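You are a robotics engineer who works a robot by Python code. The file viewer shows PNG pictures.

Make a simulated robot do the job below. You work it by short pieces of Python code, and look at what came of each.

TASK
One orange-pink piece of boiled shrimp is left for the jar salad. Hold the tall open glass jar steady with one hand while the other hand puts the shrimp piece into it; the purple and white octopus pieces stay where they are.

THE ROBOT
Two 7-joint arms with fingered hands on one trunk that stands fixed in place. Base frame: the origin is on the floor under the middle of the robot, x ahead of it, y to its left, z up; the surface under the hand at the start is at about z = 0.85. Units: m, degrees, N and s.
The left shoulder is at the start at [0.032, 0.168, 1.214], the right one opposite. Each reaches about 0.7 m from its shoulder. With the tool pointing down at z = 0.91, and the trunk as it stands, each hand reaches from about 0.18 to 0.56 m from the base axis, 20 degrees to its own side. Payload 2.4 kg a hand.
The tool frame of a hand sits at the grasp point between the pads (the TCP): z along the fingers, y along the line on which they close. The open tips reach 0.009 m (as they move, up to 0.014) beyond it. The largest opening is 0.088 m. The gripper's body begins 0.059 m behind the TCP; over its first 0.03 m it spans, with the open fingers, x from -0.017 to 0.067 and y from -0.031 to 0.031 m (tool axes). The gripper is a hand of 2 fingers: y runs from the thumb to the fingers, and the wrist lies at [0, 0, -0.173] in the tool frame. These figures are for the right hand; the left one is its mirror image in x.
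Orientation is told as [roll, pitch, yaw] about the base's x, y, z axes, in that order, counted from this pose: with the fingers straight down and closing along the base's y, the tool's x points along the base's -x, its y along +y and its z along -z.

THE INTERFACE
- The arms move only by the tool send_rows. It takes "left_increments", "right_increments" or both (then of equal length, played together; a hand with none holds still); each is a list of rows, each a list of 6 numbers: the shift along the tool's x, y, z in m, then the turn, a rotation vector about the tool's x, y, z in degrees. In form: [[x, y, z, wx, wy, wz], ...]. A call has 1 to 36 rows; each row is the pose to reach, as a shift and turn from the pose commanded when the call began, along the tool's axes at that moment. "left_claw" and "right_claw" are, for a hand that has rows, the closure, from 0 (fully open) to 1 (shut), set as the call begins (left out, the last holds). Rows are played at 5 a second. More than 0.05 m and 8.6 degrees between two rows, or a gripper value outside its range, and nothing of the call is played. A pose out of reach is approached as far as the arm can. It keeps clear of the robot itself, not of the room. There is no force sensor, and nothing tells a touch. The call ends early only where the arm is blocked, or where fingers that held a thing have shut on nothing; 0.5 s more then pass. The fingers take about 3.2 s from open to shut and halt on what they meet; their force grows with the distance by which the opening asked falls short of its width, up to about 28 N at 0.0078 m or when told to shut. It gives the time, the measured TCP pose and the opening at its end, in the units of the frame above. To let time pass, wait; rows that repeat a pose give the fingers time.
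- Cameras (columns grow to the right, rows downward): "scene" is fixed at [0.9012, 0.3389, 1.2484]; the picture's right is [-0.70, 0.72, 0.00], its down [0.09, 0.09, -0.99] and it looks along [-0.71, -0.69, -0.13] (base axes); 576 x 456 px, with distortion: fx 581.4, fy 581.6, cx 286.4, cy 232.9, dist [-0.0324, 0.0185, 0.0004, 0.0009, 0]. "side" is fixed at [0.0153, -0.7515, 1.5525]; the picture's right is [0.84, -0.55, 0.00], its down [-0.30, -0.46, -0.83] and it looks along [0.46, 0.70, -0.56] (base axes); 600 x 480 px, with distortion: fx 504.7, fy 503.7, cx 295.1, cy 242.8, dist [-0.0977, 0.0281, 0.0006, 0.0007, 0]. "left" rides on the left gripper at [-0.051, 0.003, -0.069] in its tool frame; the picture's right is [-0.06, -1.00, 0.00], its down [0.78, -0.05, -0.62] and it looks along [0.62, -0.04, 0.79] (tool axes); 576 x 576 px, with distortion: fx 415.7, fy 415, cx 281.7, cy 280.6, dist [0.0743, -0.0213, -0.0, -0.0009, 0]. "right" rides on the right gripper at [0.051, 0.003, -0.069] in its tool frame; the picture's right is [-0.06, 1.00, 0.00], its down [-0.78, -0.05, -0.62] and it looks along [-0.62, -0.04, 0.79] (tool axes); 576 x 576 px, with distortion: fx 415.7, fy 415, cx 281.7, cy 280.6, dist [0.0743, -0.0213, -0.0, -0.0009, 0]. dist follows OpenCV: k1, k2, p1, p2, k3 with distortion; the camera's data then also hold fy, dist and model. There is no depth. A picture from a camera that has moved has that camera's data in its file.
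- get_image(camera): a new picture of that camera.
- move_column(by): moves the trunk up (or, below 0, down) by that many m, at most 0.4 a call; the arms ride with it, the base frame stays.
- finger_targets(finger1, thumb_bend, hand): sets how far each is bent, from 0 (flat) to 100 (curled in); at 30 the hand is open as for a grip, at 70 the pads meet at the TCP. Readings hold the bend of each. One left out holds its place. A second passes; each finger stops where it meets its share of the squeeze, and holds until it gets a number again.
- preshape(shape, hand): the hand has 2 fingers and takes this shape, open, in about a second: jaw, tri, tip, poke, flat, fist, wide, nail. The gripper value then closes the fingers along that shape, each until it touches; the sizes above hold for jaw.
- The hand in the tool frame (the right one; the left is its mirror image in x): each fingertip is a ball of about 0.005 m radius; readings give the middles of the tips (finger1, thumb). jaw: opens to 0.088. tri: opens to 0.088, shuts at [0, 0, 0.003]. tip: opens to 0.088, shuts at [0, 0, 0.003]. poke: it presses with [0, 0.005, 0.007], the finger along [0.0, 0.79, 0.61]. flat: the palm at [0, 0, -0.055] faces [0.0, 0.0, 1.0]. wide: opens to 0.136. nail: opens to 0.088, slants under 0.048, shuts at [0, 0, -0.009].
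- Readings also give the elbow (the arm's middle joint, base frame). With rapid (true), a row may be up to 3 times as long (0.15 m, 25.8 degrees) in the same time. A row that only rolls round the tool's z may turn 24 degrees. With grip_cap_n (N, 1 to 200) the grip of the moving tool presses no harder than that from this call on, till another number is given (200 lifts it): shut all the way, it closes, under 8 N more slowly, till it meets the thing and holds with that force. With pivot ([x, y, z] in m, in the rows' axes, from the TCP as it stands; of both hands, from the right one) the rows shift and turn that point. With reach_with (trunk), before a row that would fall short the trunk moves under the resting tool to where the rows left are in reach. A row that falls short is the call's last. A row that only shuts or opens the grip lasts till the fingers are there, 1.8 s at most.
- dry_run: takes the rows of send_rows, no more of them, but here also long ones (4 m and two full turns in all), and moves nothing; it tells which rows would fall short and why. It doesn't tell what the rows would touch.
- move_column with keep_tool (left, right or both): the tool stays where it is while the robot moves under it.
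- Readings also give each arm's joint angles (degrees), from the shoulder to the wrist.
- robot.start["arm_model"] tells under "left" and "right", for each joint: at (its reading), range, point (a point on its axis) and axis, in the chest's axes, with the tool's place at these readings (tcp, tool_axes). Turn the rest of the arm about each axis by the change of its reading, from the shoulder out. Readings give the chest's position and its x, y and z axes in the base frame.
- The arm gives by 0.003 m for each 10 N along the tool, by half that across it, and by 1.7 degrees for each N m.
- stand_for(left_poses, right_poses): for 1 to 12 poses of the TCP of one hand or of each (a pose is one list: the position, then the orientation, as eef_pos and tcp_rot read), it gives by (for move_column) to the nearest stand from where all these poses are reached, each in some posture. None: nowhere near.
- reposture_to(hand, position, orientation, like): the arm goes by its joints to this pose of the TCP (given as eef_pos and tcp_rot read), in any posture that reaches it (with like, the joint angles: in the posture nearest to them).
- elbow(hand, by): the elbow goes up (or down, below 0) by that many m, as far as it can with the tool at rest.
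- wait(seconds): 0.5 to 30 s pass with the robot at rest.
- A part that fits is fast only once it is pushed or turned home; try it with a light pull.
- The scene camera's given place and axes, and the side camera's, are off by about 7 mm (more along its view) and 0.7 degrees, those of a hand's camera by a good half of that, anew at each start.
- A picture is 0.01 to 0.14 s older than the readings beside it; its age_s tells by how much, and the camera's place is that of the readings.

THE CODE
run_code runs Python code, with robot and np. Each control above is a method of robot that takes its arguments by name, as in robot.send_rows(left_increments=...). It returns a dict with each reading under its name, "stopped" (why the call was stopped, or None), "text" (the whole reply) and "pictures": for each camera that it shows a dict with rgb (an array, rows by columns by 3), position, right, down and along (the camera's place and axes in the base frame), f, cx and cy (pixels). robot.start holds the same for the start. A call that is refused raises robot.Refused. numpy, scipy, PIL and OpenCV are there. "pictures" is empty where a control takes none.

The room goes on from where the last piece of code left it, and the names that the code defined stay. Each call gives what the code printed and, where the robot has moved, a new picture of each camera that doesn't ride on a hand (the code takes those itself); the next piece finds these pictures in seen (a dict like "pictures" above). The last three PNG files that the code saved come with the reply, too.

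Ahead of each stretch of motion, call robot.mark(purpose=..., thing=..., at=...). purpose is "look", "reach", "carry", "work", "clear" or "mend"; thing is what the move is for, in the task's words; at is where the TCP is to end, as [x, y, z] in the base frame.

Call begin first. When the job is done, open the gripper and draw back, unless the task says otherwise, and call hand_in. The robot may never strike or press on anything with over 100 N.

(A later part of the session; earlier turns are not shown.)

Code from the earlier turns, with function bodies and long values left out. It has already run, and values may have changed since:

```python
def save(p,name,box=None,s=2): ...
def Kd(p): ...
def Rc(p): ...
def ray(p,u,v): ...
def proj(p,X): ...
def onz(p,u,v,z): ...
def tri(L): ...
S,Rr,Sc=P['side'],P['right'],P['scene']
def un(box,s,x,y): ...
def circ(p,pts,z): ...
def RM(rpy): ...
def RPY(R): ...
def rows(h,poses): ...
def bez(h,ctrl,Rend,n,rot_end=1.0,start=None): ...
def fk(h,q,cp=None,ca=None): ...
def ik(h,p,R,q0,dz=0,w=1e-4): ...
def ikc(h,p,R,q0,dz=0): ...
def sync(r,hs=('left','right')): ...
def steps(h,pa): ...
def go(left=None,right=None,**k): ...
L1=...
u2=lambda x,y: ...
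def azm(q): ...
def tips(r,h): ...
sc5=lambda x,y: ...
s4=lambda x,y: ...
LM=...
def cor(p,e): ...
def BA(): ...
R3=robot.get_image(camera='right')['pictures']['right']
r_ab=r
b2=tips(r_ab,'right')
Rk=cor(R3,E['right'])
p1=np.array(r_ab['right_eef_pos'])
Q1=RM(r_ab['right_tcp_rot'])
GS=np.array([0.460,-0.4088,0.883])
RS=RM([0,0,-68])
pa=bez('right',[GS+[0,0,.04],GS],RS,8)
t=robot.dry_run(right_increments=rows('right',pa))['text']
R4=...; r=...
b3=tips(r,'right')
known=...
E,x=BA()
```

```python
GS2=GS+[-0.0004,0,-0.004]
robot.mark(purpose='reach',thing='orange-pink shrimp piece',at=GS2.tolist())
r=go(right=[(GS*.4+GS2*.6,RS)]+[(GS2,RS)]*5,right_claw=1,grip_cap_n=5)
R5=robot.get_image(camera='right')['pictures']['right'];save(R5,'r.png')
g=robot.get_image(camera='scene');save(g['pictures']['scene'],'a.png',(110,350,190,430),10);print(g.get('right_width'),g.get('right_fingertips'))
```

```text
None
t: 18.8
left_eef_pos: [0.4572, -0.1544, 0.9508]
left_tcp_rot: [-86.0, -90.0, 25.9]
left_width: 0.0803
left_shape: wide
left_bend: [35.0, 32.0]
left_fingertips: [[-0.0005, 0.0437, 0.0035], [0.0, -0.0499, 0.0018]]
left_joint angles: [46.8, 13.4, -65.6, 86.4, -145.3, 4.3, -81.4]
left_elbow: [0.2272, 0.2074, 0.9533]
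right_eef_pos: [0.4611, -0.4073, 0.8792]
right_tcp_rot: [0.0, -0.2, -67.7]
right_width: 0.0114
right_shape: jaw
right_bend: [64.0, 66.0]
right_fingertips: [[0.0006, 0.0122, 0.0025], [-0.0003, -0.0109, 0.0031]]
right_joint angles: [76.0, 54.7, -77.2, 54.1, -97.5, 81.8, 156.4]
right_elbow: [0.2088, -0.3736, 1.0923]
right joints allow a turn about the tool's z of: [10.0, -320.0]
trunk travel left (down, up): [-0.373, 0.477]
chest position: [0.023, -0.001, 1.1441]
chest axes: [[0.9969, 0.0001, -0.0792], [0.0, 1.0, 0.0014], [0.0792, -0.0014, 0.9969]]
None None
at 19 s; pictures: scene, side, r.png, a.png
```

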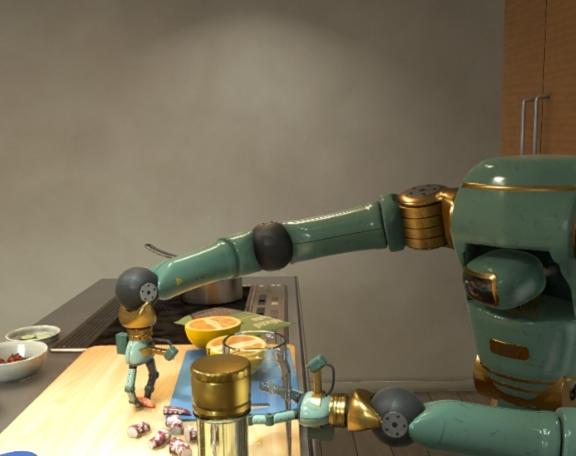

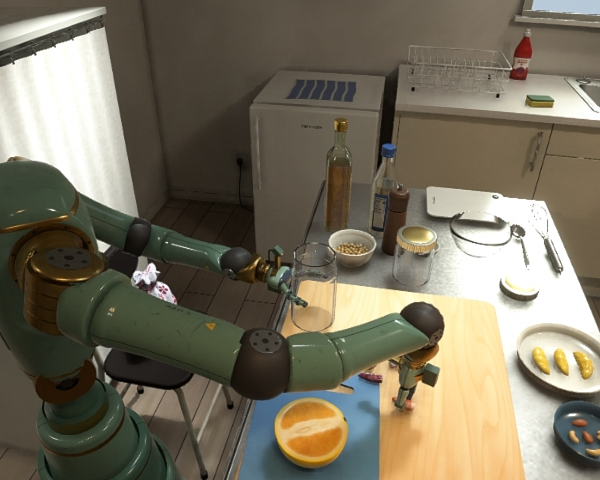

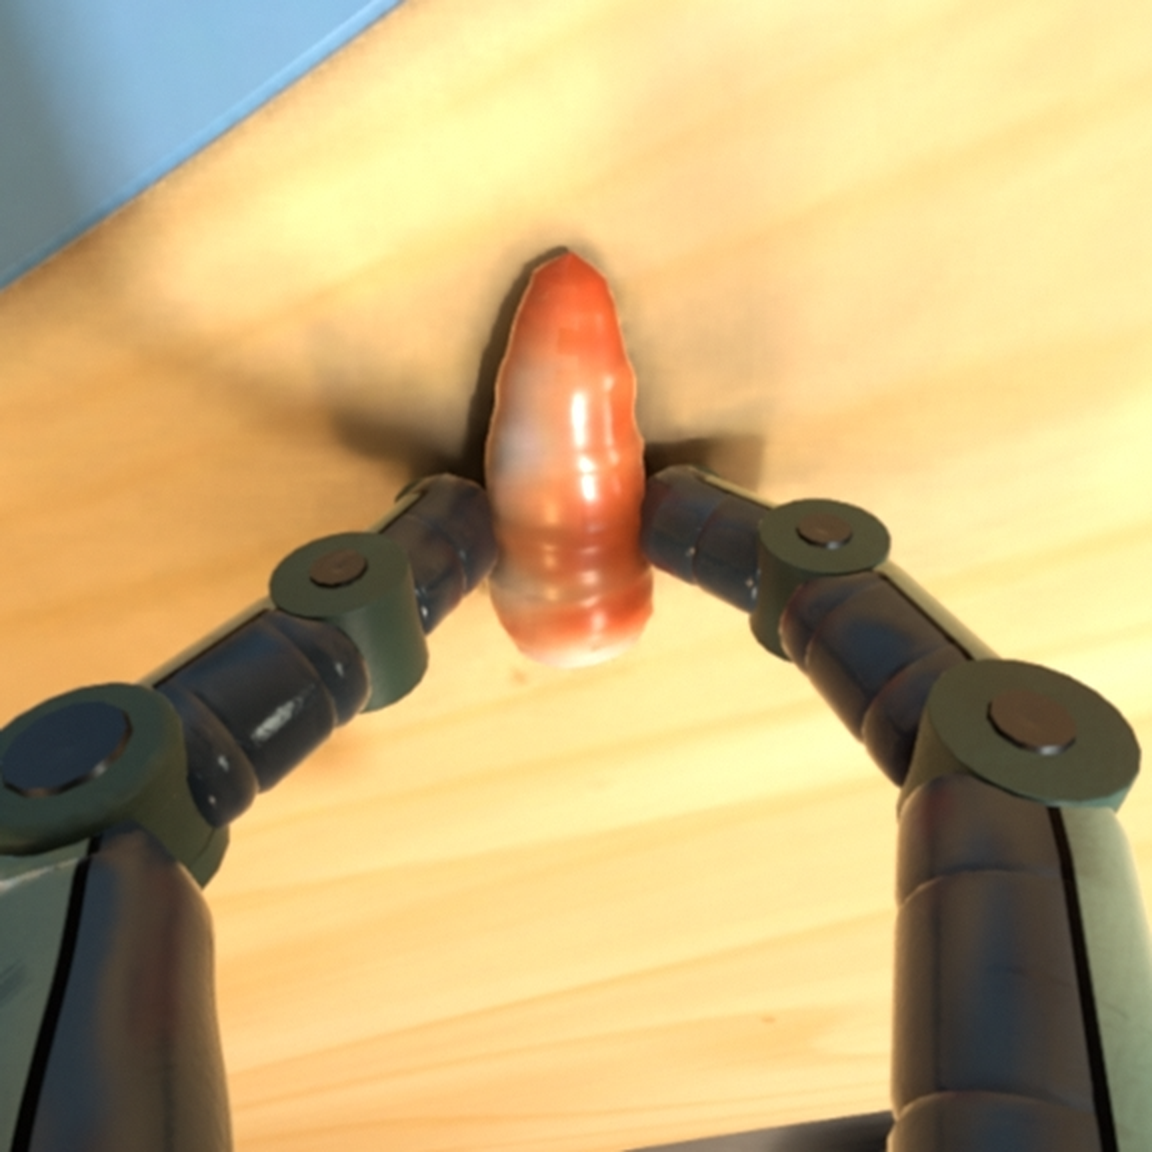

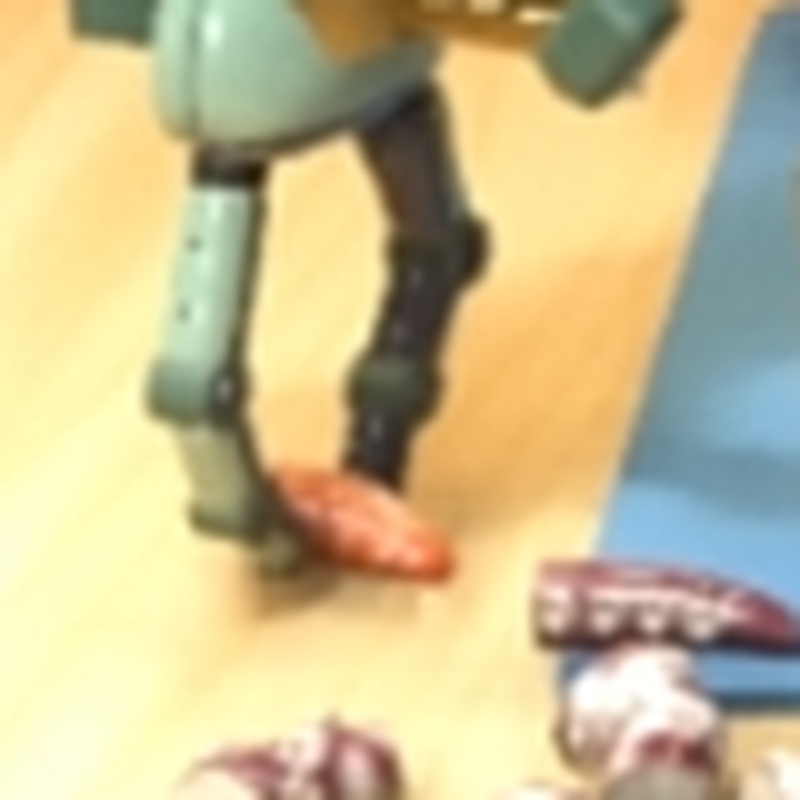

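```python
RJ=RM([0,0,-15]);J=np.array([0.455,-0.151])
H=np.r_[J+[.002,-.0005],1.058]
pa=bez('right',[GS2+[0,0,.16],np.array([.457,-.33,1.10]),np.r_[H[0],H[1]-.02,1.11],H],RJ,20)
print(np.array([p for p,_ in pa]),steps('right',pa))
t=robot.dry_run(right_increments=rows('right',pa+[(H-[0,0,.04],RJ)]))['text'];print(t)
if 'every row' in t:
    robot.mark(purpose='carry',thing='orange-pink shrimp piece',at=[float(H[0]),float(H[1]),1.02])
    r=go(right=pa);r_hov=r
    R6=robot.get_image(camera='right')['pictures']['right'];save(R6,'r.png')
    S6=robot.get_image(camera='side')['pictures']['side'];save(S6,'c.png',(260,180,380,345),6)
    C6=robot.get_image(camera='scene')['pictures']['scene'];save(C6,'a.png',(200,250,340,400),7)
```

```text
[[ 0.4596 -0.4087  0.8887]
 [ 0.4596 -0.4082  0.9016]
 [ 0.4595 -0.4069  0.9173]
 [ 0.4595 -0.4044  0.9354]
 [ 0.4594 -0.4002  0.9554]
 [ 0.4592 -0.3935  0.9766]
 [ 0.459  -0.3837  0.9981]
 [ 0.4587 -0.3705  1.0189]
 [ 0.4585 -0.3536  1.038 ]
 [ 0.4582 -0.3337  1.0542]
 [ 0.4579 -0.3114  1.0673]
 [ 0.4577 -0.2879  1.077 ]
 [ 0.4574 -0.2641  1.0834]
 [ 0.4573 -0.2407  1.0869]
 [ 0.4572 -0.2185  1.0876]
 [ 0.4571 -0.1982  1.0857]
 [ 0.457  -0.1804  1.0813]
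 [ 0.457  -0.1662  1.0746]
 [ 0.457  -0.1564  1.0663]
 [ 0.457  -0.1515  1.058 ]] (np.float64(0.025775902627726836), np.float64(3.437050000000001))
every row is in reach
right fingertips at the last pose, as now bent (base frame): [[0.459, -0.139, 1.015], [0.453, -0.161, 1.015]]
stopped in row 5 (right hand): the held thing left the tool; the commanded pose is now the measured one
t: 20.1
left_eef_pos: [0.4572, -0.1544, 0.9508]
left_tcp_rot: [-91.2, -89.9, 31.4]
left_width: 0.0803
left_shape: wide
left_bend: [35.0, 32.0]
left_fingertips: [[-0.0005, 0.0437, 0.0035], [0.0, -0.0499, 0.0018]]
left_joint angles: [46.8, 13.4, -65.6, 86.4, -145.3, 4.3, -81.4]
left_elbow: [0.2289, 0.2052, 0.9521]
right_eef_pos: [0.459, -0.4018, 0.9453]
right_tcp_rot: [0.0, -0.3, -58.8]
right_width: 0.0003
right_shape: jaw
right_bend: [71.0, 70.0]
right_fingertips: [[-0.0009, 0.004, 0.0031], [-0.0007, -0.0033, 0.0036]]
right_joint angles: [83.4, 57.9, -75.8, 61.1, -97.7, 91.2, 151.2]
right_elbow: [0.2053, -0.3823, 1.1181]
right joints allow a turn about the tool's z of: [20.0, -320.0]
trunk travel left (down, up): [-0.373, 0.477]
chest position: [0.0229, -0.001, 1.1442]
chest axes: [[0.9969, 0.0001, -0.0791], [0.0, 1.0, 0.0014], [0.0791, -0.0014, 0.9969]]
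stopped in row 5 (right hand): the held thing left the tool; the commanded pose is now the measured one
at 20 s; pictures: scene, side, r.png, c.png, a.png
```

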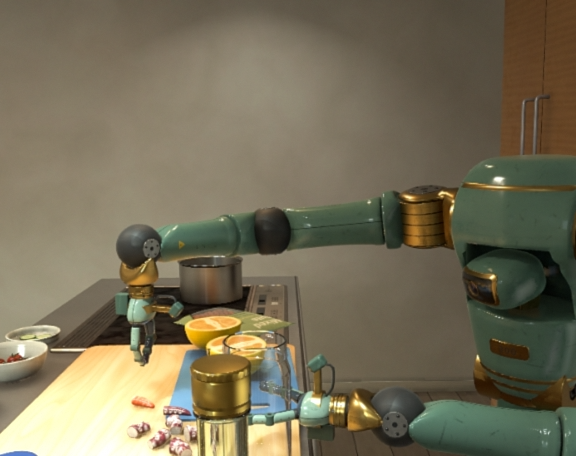

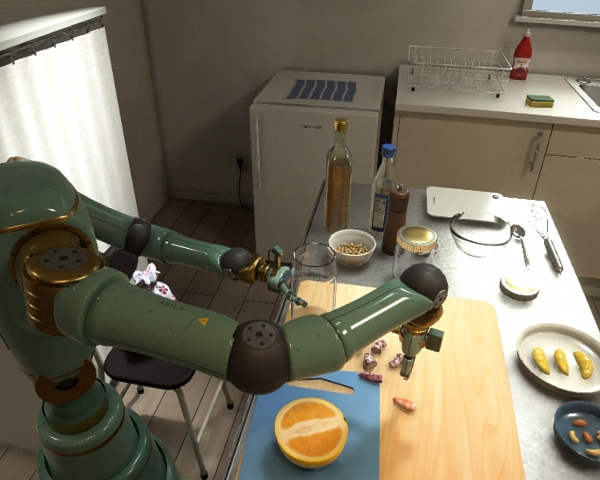

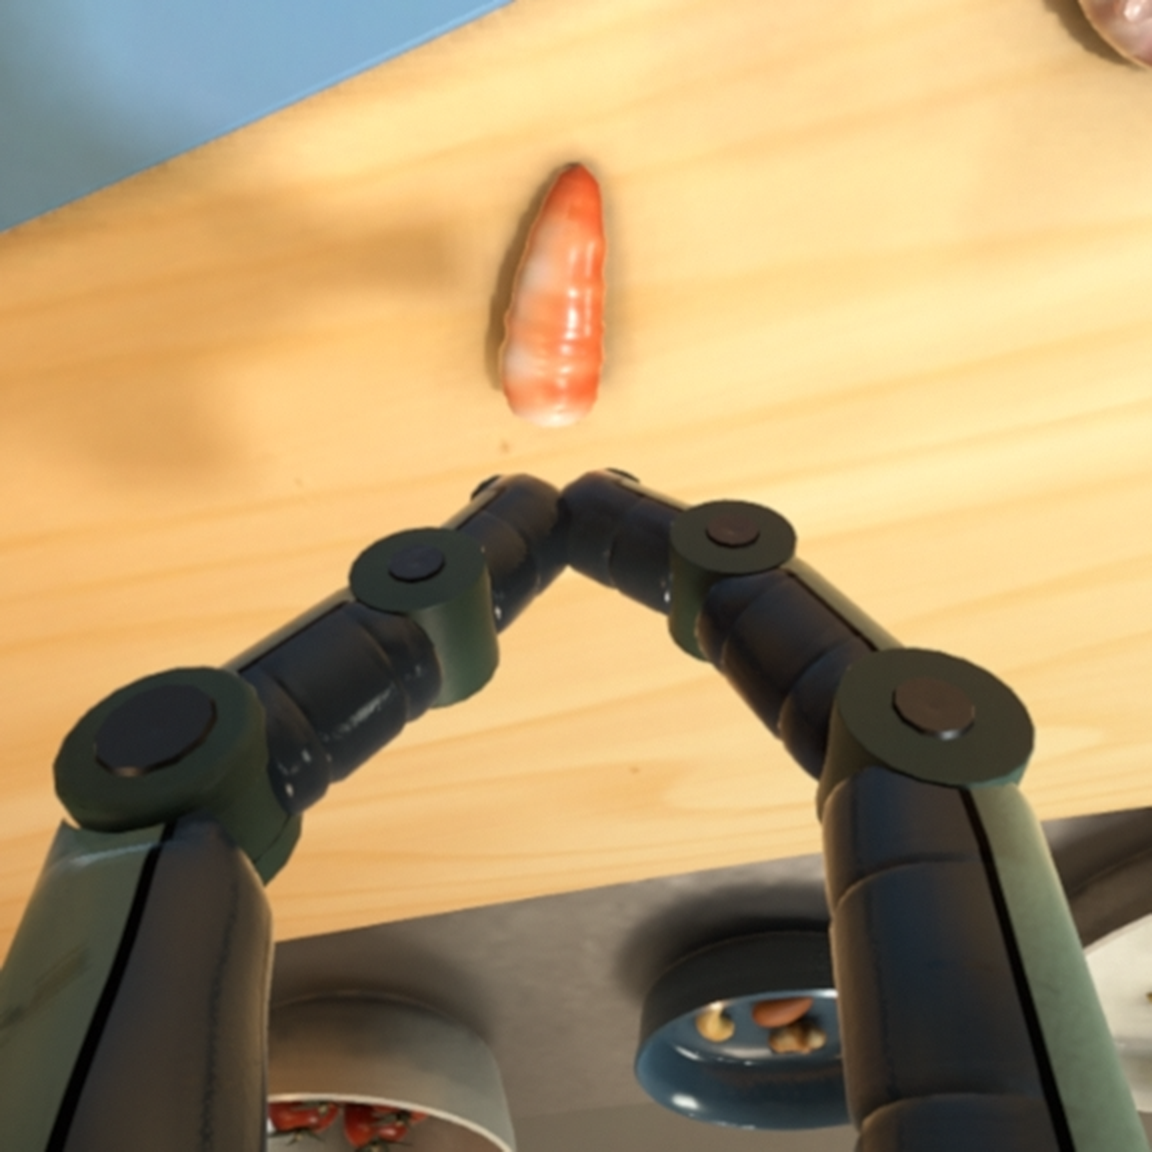

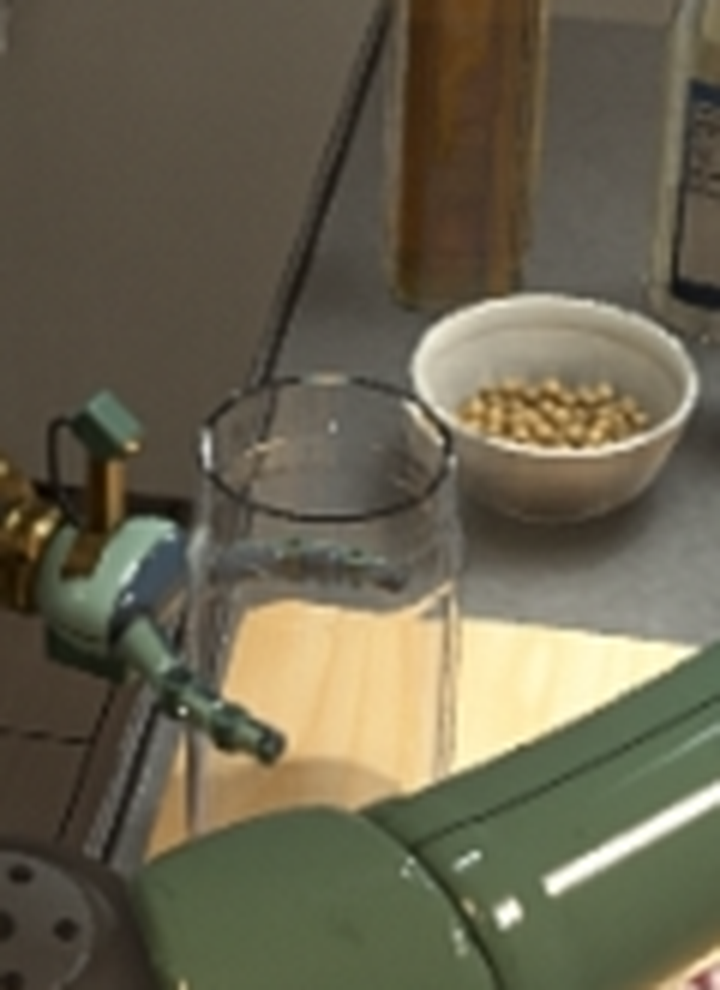

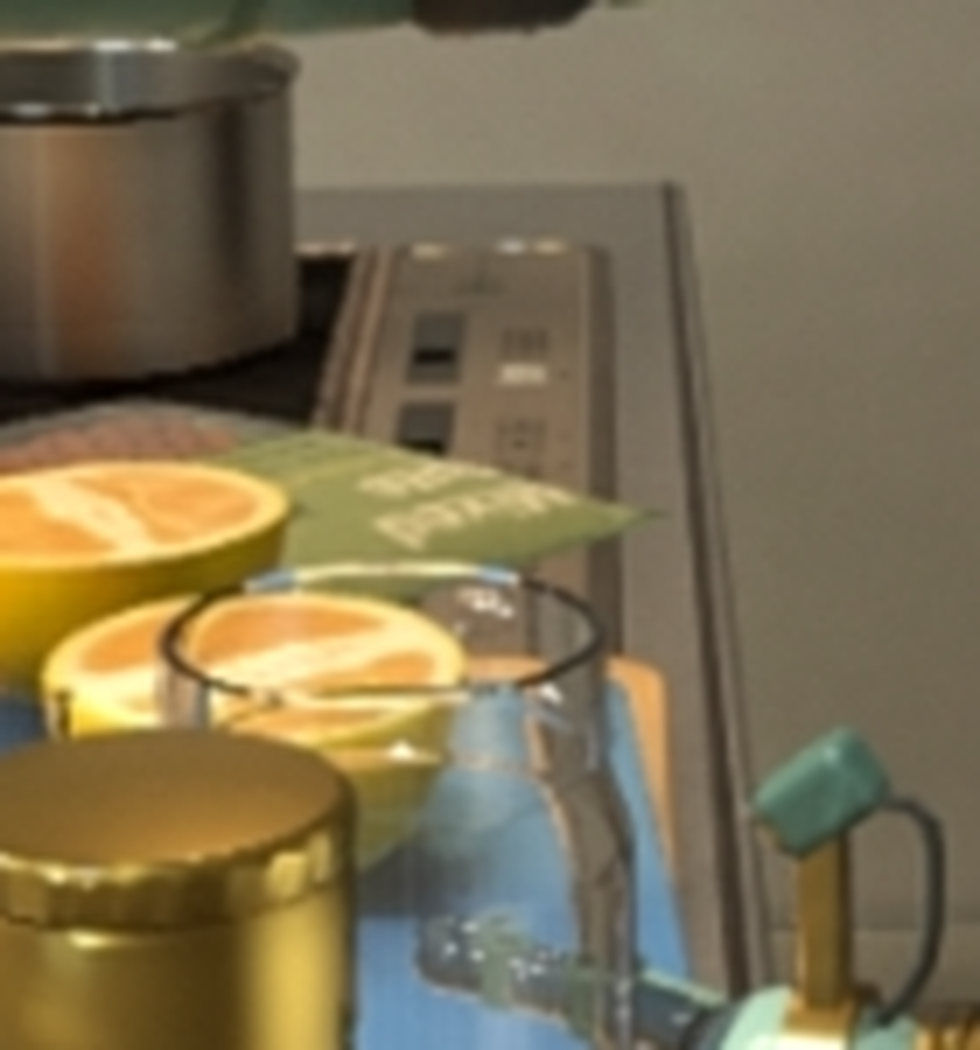

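```python
LM['speck'].append(('right',R6,u2(505,446)));LM['speck2'].append(('right',R6,u2(634,770)))
LM['speck'].append(('right',R5,u2(519,677)));LM['speck2'].append(('right',R5,u2(769,1019)))
E,x=BA()
Rk=cor(R6,E['right'])
ol=[(579,164),(535,222),(604,232),(514,290),(604,300),(504,340),(603,352),(502,375),(599,388),(551,426)]
X=np.array([onz(Rk,*u2(*q),.8765) for q in ol]);print(X)
for i in range(1,9,2): print((X[i]+X[i+1])/2,np.linalg.norm(X[i]-X[i+1]),np.linalg.norm((X[i]+X[i+1])/2-X[0]))
ax=X[-1]-X[0];print(np.linalg.norm(ax),np.degrees(np.arctan2(ax[1],ax[0])))
L4=robot.get_image(camera='left')['pictures']['left'];save(L4,'l.png',(380,40,520,240),5);save(L1,'a.png',(390,110,440,160),16)
```

```text
rms 0.6288057320220979
[[ 0.0055  0.0025 -0.0148 -0.0038 -0.0096  0.0102]
 [-0.0035 -0.0013  0.0002 -0.0045  0.0088  0.0019]
 [-0.0058 -0.0002  0.0018  0.0006 -0.0014 -0.    ]
 [ 0.0018 -0.0011  0.0056 -0.0024 -0.0032 -0.0055]]
jar [ 0.4563 -0.1504  1.029   0.037   0.8728  0.0401] [0.0008 0.0008 0.0006 0.0005 0.0014 0.0007]
tip [ 0.4518 -0.3846  0.8727] [0.0004 0.0005 0.001 ]
blunt [ 0.4661 -0.4223  0.8763] [0.0006 0.0008 0.0016]
slot1 [ 0.3269 -0.2598  0.8725] [0.001  0.001  0.0015]
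slot2 [ 0.4116 -0.3376  0.8711] [0.0009 0.0013 0.0012]
otip [ 0.437  -0.3155  0.8753] [0.0008 0.0012 0.001 ]
speck [ 0.4662 -0.4373  0.8695] [0.0004 0.0008 0.001 ]
speck2 [ 0.5395 -0.5111  0.87  ] [0.001  0.0015 0.0011]
[[ 0.4548 -0.386   0.8765]
 [ 0.4526 -0.3963  0.8765]
 [ 0.4627 -0.3926  0.8765]
 [ 0.4543 -0.4073  0.8765]
 [ 0.468  -0.4019  0.8765]
 [ 0.4564 -0.4158  0.8765]
 [ 0.4723 -0.4098  0.8765]
 [ 0.4588 -0.4217  0.8765]
 [ 0.475  -0.4159  0.8765]
 [ 0.471  -0.4266  0.8765]]
[ 0.4577 -0.3945  0.8765] 0.010765899321111903 0.008937014060357785
[ 0.4611 -0.4046  0.8765] 0.014748766363800231 0.019641192409028937
[ 0.4644 -0.4128  0.8765] 0.01693094167384811 0.02842994680233262
[ 0.4669 -0.4188  0.8765] 0.017121299080926234 0.034991587180906086
0.0437113208122431 -68.24396426309046
at 20 s; pictures: l.png, a.png
```

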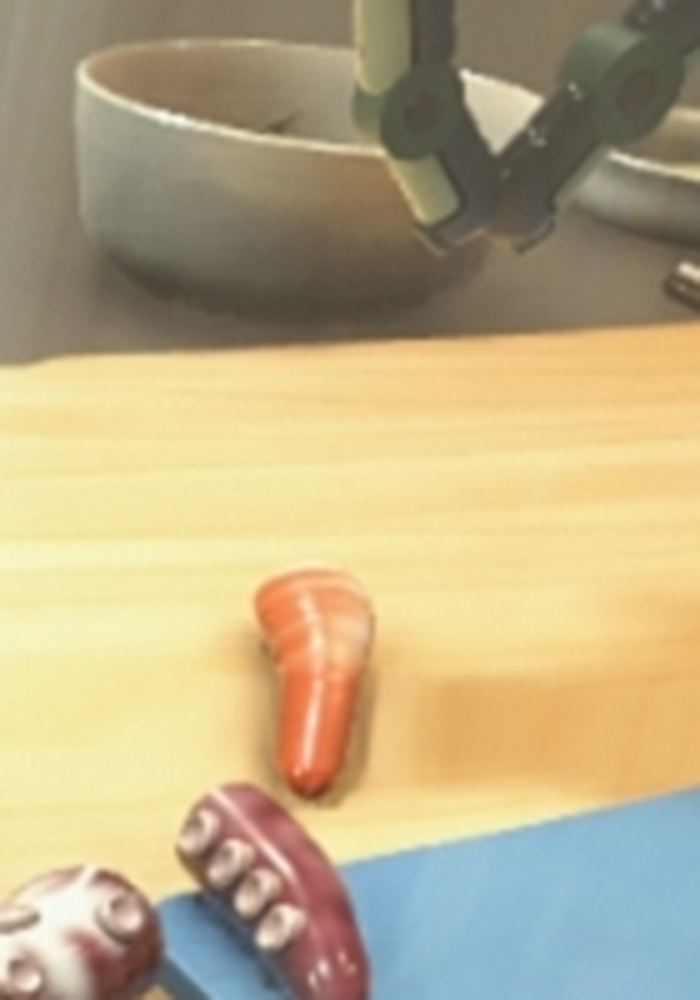

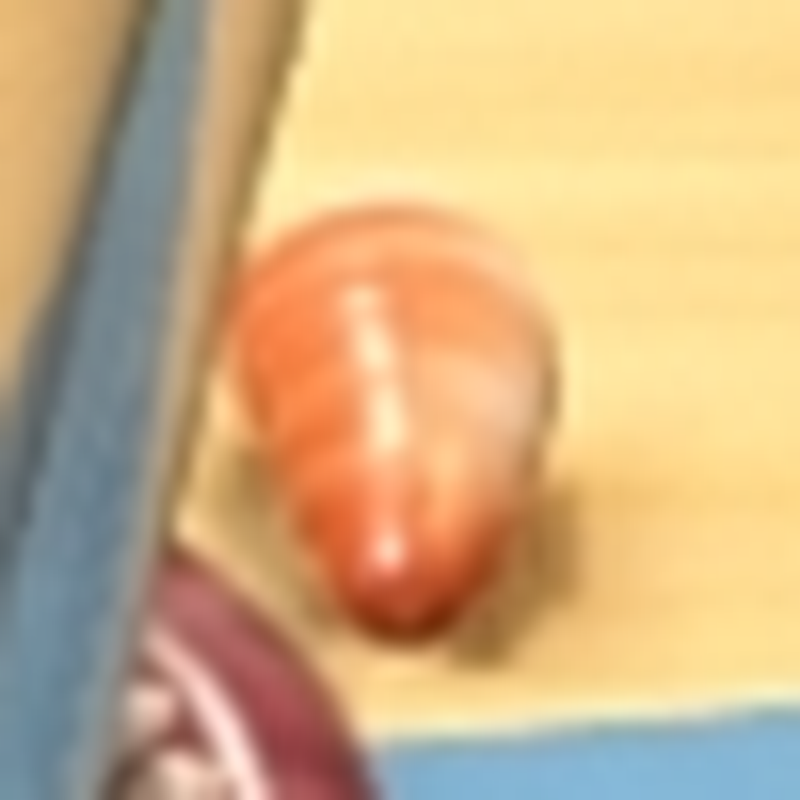

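```python
GS=np.array([0.4636,-0.4114,0.880])
robot.mark(purpose='mend',thing='orange-pink shrimp piece',at=GS.tolist())
r=robot.preshape(shape='nail',hand='right');sync(r,['right']);print(r['right_width'],r['right_fingertips'])
pa=bez('right',[GS+[0,0,.035],GS],RS,11,.8)
t=robot.dry_run(right_increments=rows('right',pa))['text'];print(t)
if 'every row' in t:
    r=go(right=pa,right_claw=0.68,grip_cap_n=10)
    R7=robot.get_image(camera='right')['pictures']['right'];save(R7,'r.png')
    L4=robot.get_image(camera='left')['pictures']['left'];save(L4,'l.png',(380,90,520,230),7)
    C4=robot.get_image(camera='scene')['pictures']['scene'];save(C4,'a.png',(110,350,190,430),10)
    print(tips(r,'right'))
```

```text
0.0879 [[0.0001, 0.0465, 0.0034], [0.0007, -0.0471, 0.0046]]
every row is in reach
right fingertips at the last pose, as now bent (base frame): [[0.507, -0.393, 0.877], [0.419, -0.429, 0.877]]
None
t: 23.4
left_eef_pos: [0.4572, -0.1544, 0.9508]
left_tcp_rot: [-86.4, -89.9, 26.3]
left_width: 0.0802
left_shape: wide
left_bend: [35.0, 32.0]
left_fingertips: [[-0.0005, 0.0437, 0.0035], [0.0, -0.0499, 0.0018]]
left_joint angles: [46.7, 13.4, -65.6, 86.4, -145.3, 4.3, -81.4]
left_elbow: [0.2302, 0.2031, 0.9529]
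right_eef_pos: [0.4624, -0.4115, 0.8798]
right_tcp_rot: [-0.2, 0.2, -67.8]
right_width: 0.0296
right_shape: nail
right_bend: [61.0, 42.0]
right_fingertips: [[0.0005, 0.0194, -0.0089], [-0.0002, -0.0197, -0.0089]]
right_joint angles: [76.3, 53.0, -76.3, 50.4, -97.8, 82.6, 154.4]
right_elbow: [0.2164, -0.3677, 1.0956]
right joints allow a turn about the tool's z of: [20.0, -320.0]
trunk travel left (down, up): [-0.373, 0.477]
chest position: [0.023, -0.0011, 1.1441]
chest axes: [[0.9969, 0.0001, -0.0791], [0.0, 1.0, 0.0015], [0.0791, -0.0015, 0.9969]]
[array([ 0.4802, -0.4037,  0.8886]), array([ 0.4443, -0.4191,  0.8888])]
at 23 s; pictures: scene, side, r.png, l.png, a.png
```

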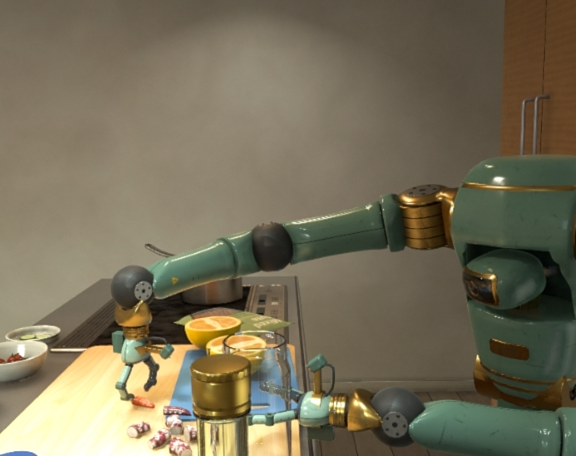

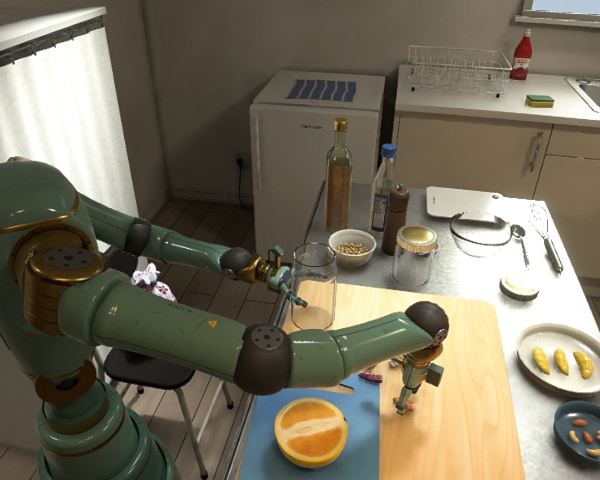

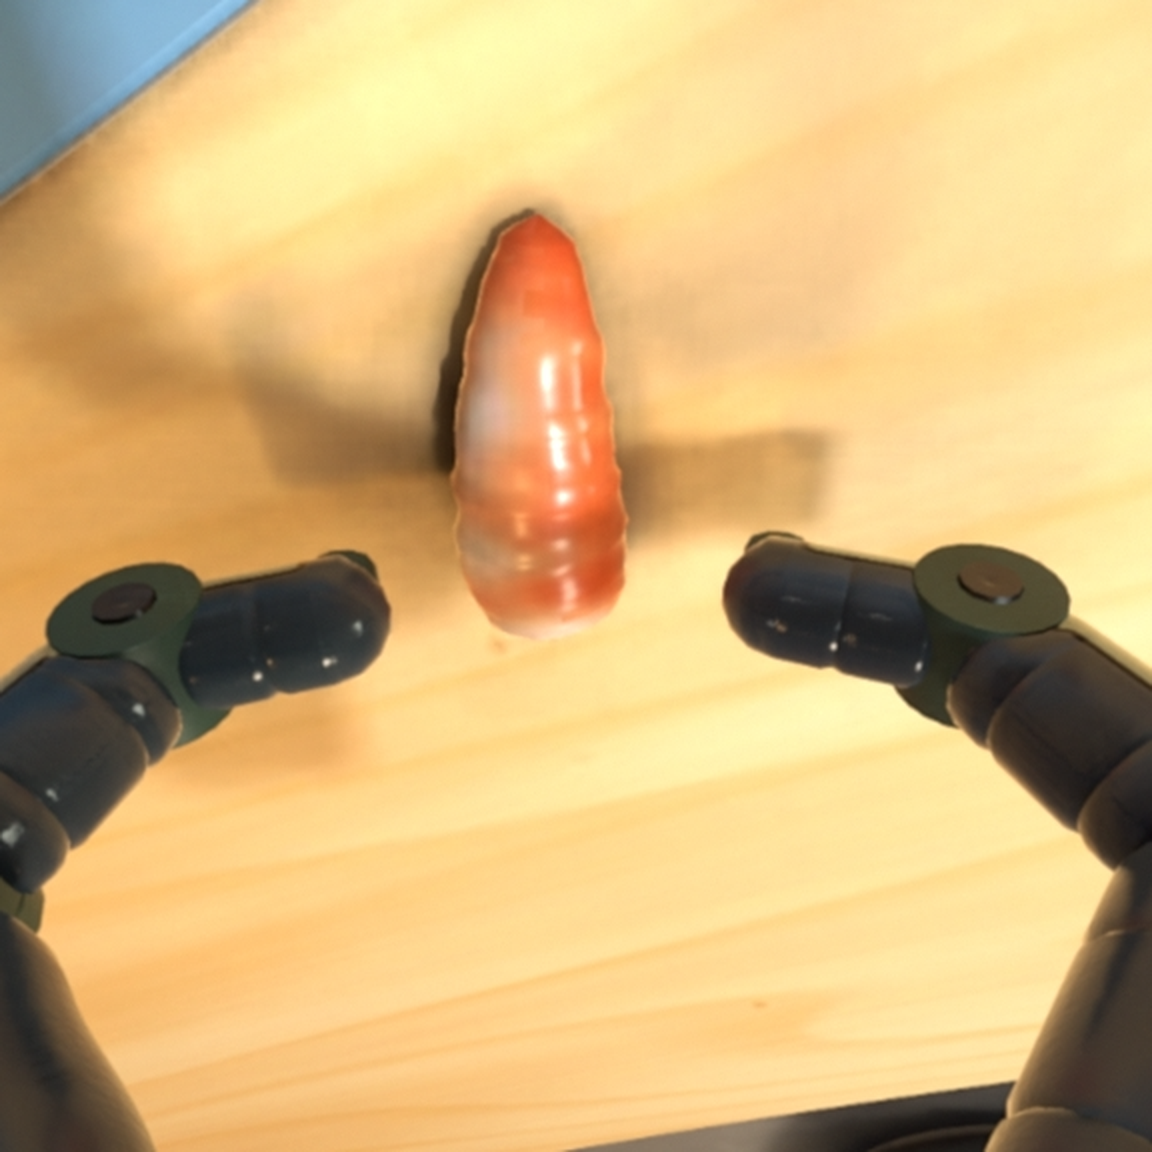

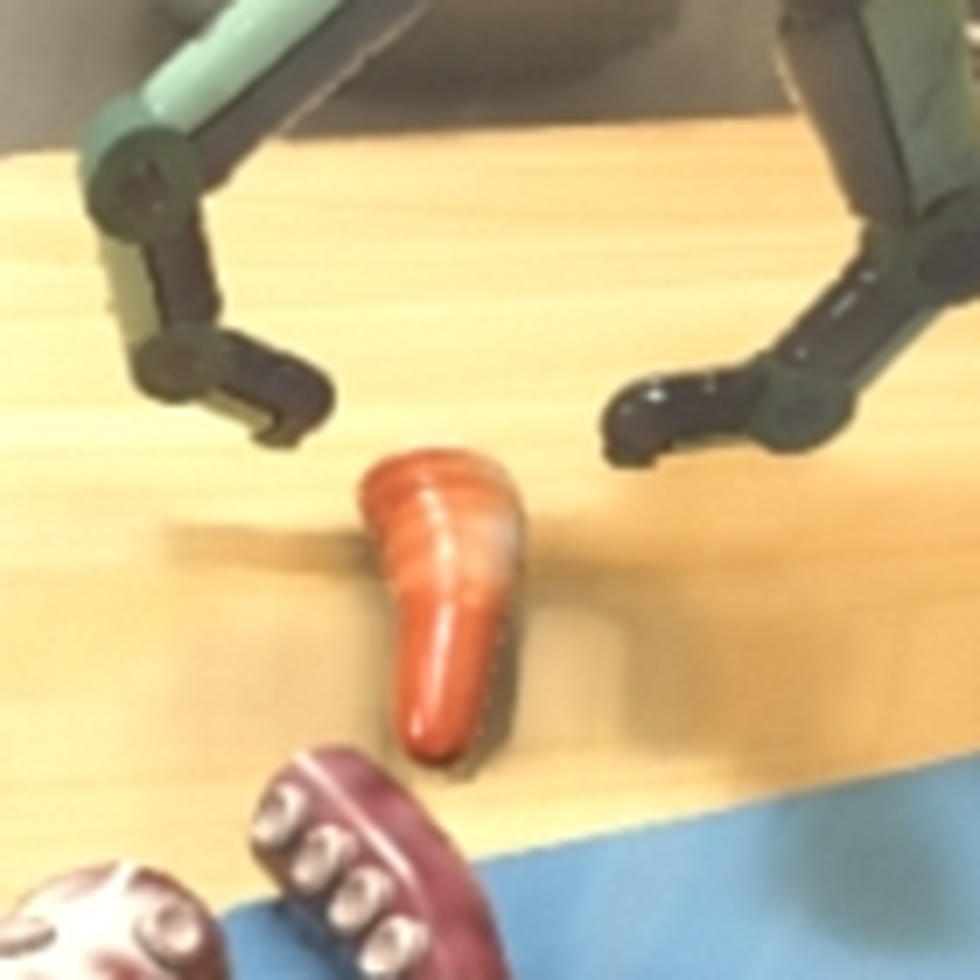

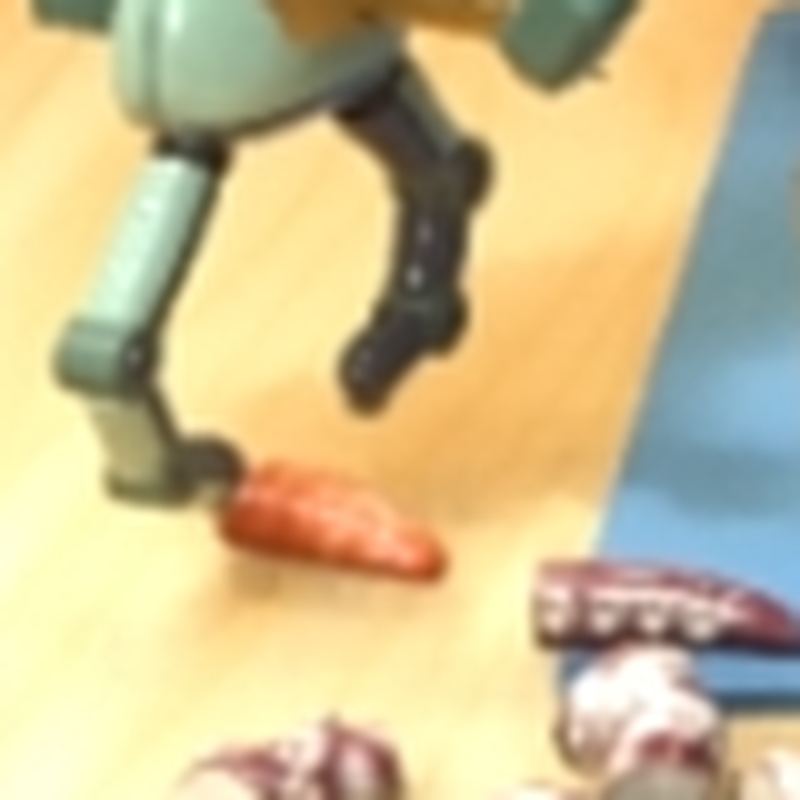

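```python
GS2=GS+RS@np.array([-0.002,-0.0012,0.0142])
robot.mark(purpose='mend',thing='orange-pink shrimp piece',at=GS2.tolist())
pa=[(GS+RS@np.array([-0.0014,-0.0008,0.006]),RS),(GS+RS@np.array([-0.002,-0.0012,0.0115]),RS),(GS2,RS)]
r=go(right=pa)
L4=robot.get_image(camera='left')['pictures']['left'];save(L4,'l0.png',(380,90,520,230),7)
r=go(right=[(GS2,RS)],right_claw=1,grip_cap_n=5)
R8=robot.get_image(camera='right')['pictures']['right'];save(R8,'r.png')
L4=robot.get_image(camera='left')['pictures']['left'];save(L4,'l.png',(380,90,520,230),7)
print(tips(r,'right'))
```

```text
None
t: 24.3
left_eef_pos: [0.4572, -0.1543, 0.9508]
left_tcp_rot: [-85.3, -89.8, 25.4]
left_width: 0.0802
left_shape: wide
left_bend: [35.0, 32.0]
left_fingertips: [[-0.0005, 0.0437, 0.0035], [0.0, -0.0499, 0.0018]]
left_joint angles: [46.7, 13.4, -65.6, 86.4, -145.3, 4.4, -81.4]
left_elbow: [0.2302, 0.2031, 0.9529]
right_eef_pos: [0.4623, -0.4141, 0.8669]
right_tcp_rot: [-0.2, 0.2, -67.8]
right_width: 0.0296
right_shape: nail
right_bend: [61.0, 42.0]
right_fingertips: [[0.0005, 0.0194, -0.0089], [-0.0002, -0.0197, -0.0089]]
right_joint angles: [74.8, 52.1, -76.3, 48.2, -97.6, 80.7, 153.1]
right_elbow: [0.2162, -0.3649, 1.0865]
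right joints allow a turn about the tool's z of: [20.0, -320.0]
trunk travel left (down, up): [-0.373, 0.477]
chest position: [0.023, -0.0011, 1.1441]
chest axes: [[0.9969, 0.0001, -0.0791], [0.0, 1.0, 0.0015], [0.0791, -0.0015, 0.9969]]
None
t: 25.8
left_eef_pos: [0.4572, -0.1543, 0.9508]
left_tcp_rot: [-86.8, -89.9, 26.7]
left_width: 0.0802
left_shape: wide
left_bend: [35.0, 32.0]
left_fingertips: [[-0.0005, 0.0437, 0.0035], [0.0, -0.0499, 0.0018]]
left_joint angles: [46.7, 13.4, -65.6, 86.4, -145.3, 4.3, -81.4]
left_elbow: [0.2302, 0.2031, 0.9529]
right_eef_pos: [0.4623, -0.414, 0.8671]
right_tcp_rot: [-0.2, 0.2, -67.8]
right_width: 0.0133
right_shape: nail
right_bend: [72.0, 49.0]
right_fingertips: [[0.0006, 0.0103, -0.01], [0.0004, -0.0134, -0.0084]]
right_joint angles: [74.8, 52.1, -76.3, 48.2, -97.6, 80.7, 153.1]
right_elbow: [0.2162, -0.3649, 1.0865]
right joints allow a turn about the tool's z of: [20.0, -320.0]
trunk travel left (down, up): [-0.373, 0.477]
chest position: [0.023, -0.0011, 1.1441]
chest axes: [[0.9969, 0.0001, -0.0791], [0.0, 1.0, 0.0014], [0.0791, -0.0014, 0.9969]]
[array([ 0.4717, -0.4096,  0.8771]), array([ 0.4498, -0.4187,  0.8755])]
at 26 s; pictures: scene, side, l0.png, r.png, l.png
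```

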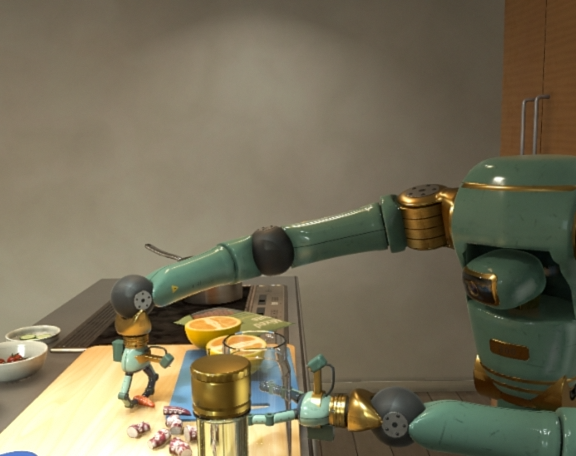

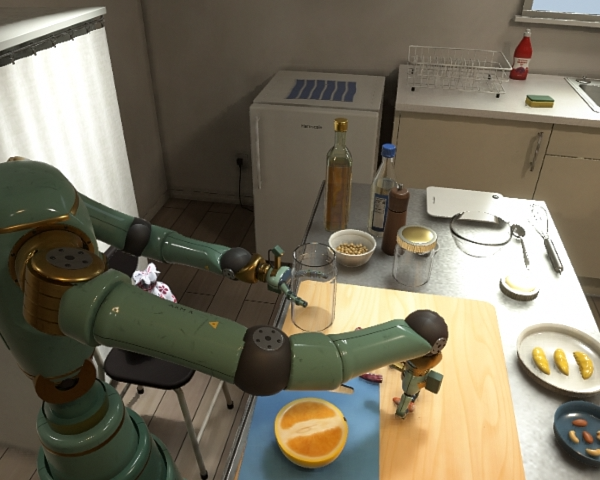

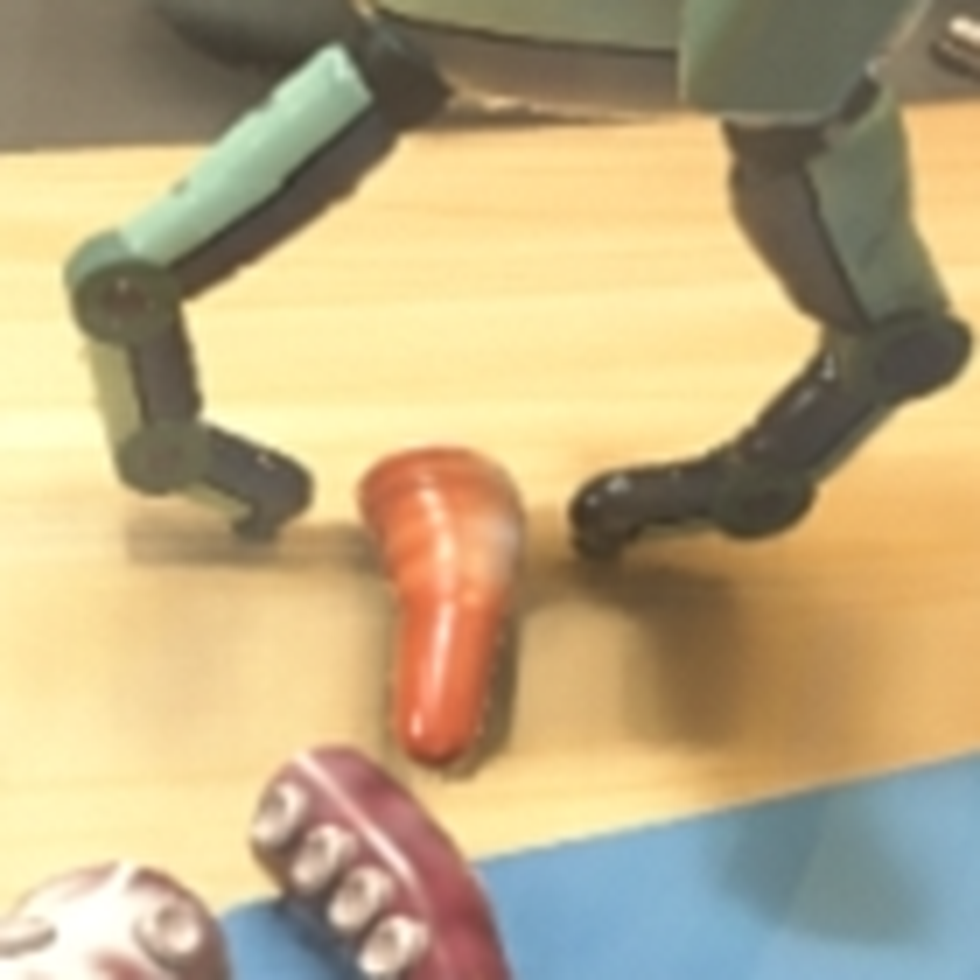

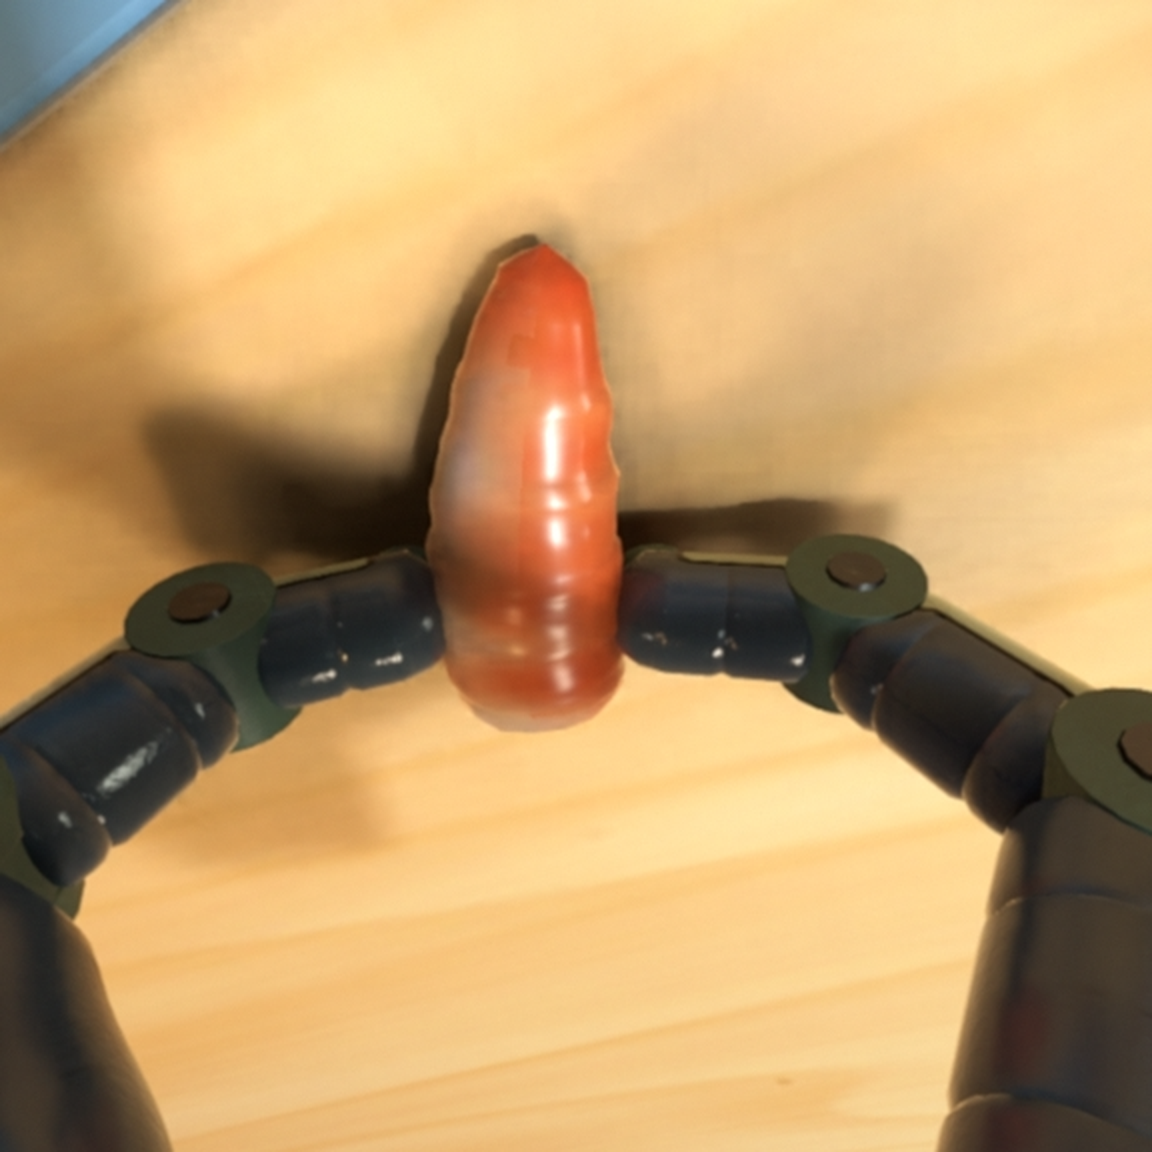

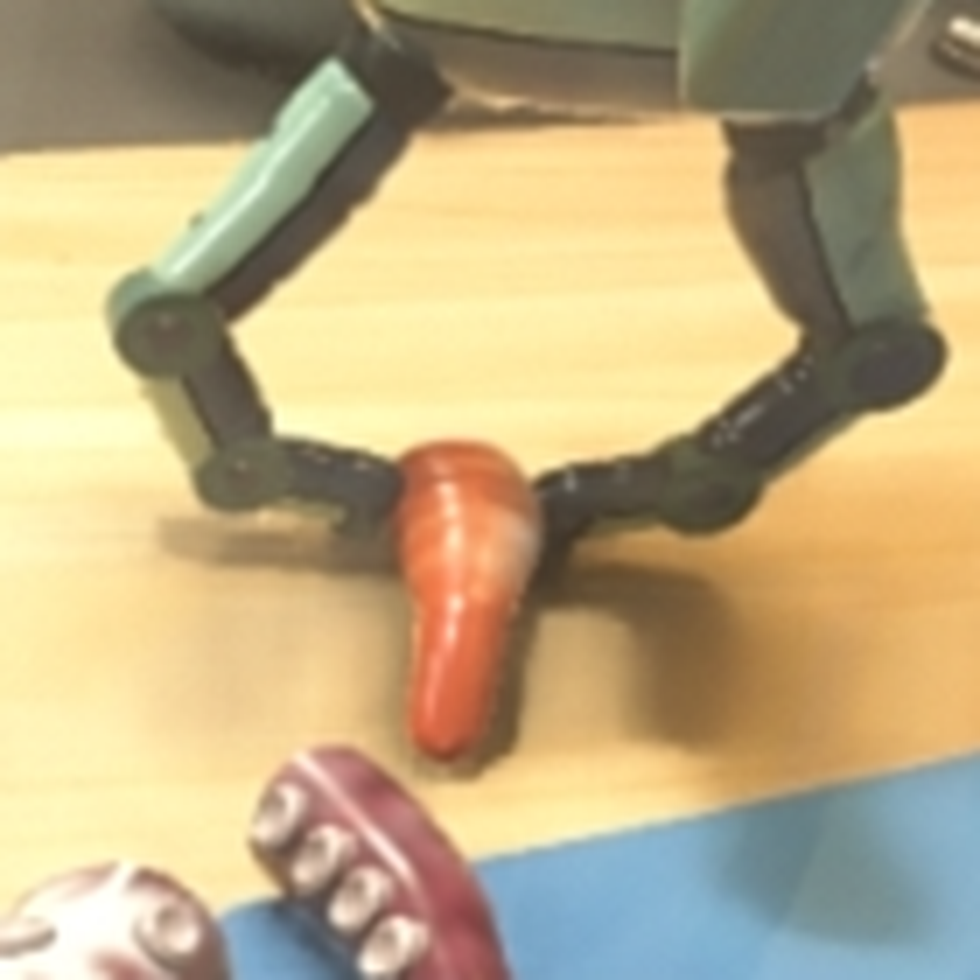

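```python
robot.mark(purpose='carry',thing='orange-pink shrimp piece',at=[float(H[0]),float(H[1]),1.02])
r=go(right=[(GS2+[0,0,z],RS) for z in [.004,.011,.019,.027]])
R9=robot.get_image(camera='right')['pictures']['right'];save(R9,'r.png')
L4=robot.get_image(camera='left')['pictures']['left'];save(L4,'l.png',(380,70,520,210),7)
```

```text
stopped in row 4 (right hand): the held thing left the tool; the commanded pose is now the measured one
t: 27.1
left_eef_pos: [0.4572, -0.1543, 0.9508]
left_tcp_rot: [-86.9, -89.9, 26.8]
left_width: 0.0802
left_shape: wide
left_bend: [35.0, 32.0]
left_fingertips: [[-0.0005, 0.0437, 0.0035], [0.0, -0.0499, 0.0018]]
left_joint angles: [46.7, 13.4, -65.6, 86.4, -145.3, 4.3, -81.4]
left_elbow: [0.2302, 0.2031, 0.9529]
right_eef_pos: [0.4637, -0.4119, 0.8918]
right_tcp_rot: [-0.2, 0.1, -67.8]
right_width: 0.0001
right_shape: nail
right_bend: [77.0, 93.0]
right_fingertips: [[-0.0005, 0.0031, -0.0078], [0.0, -0.0066, -0.0095]]
right_joint angles: [77.5, 54.0, -76.0, 51.7, -97.9, 84.2, 154.8]
right_elbow: [0.2142, -0.3705, 1.0969]
right joints allow a turn about the tool's z of: [20.0, -320.0]
trunk travel left (down, up): [-0.373, 0.477]
chest position: [0.023, -0.0011, 1.1441]
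chest axes: [[0.9969, 0.0001, -0.0791], [0.0, 1.0, 0.0015], [0.0791, -0.0015, 0.9969]]
stopped in row 4 (right hand): the held thing left the tool; the commanded pose is now the measured one
at 27 s; pictures: scene, side, r.png, l.png
```

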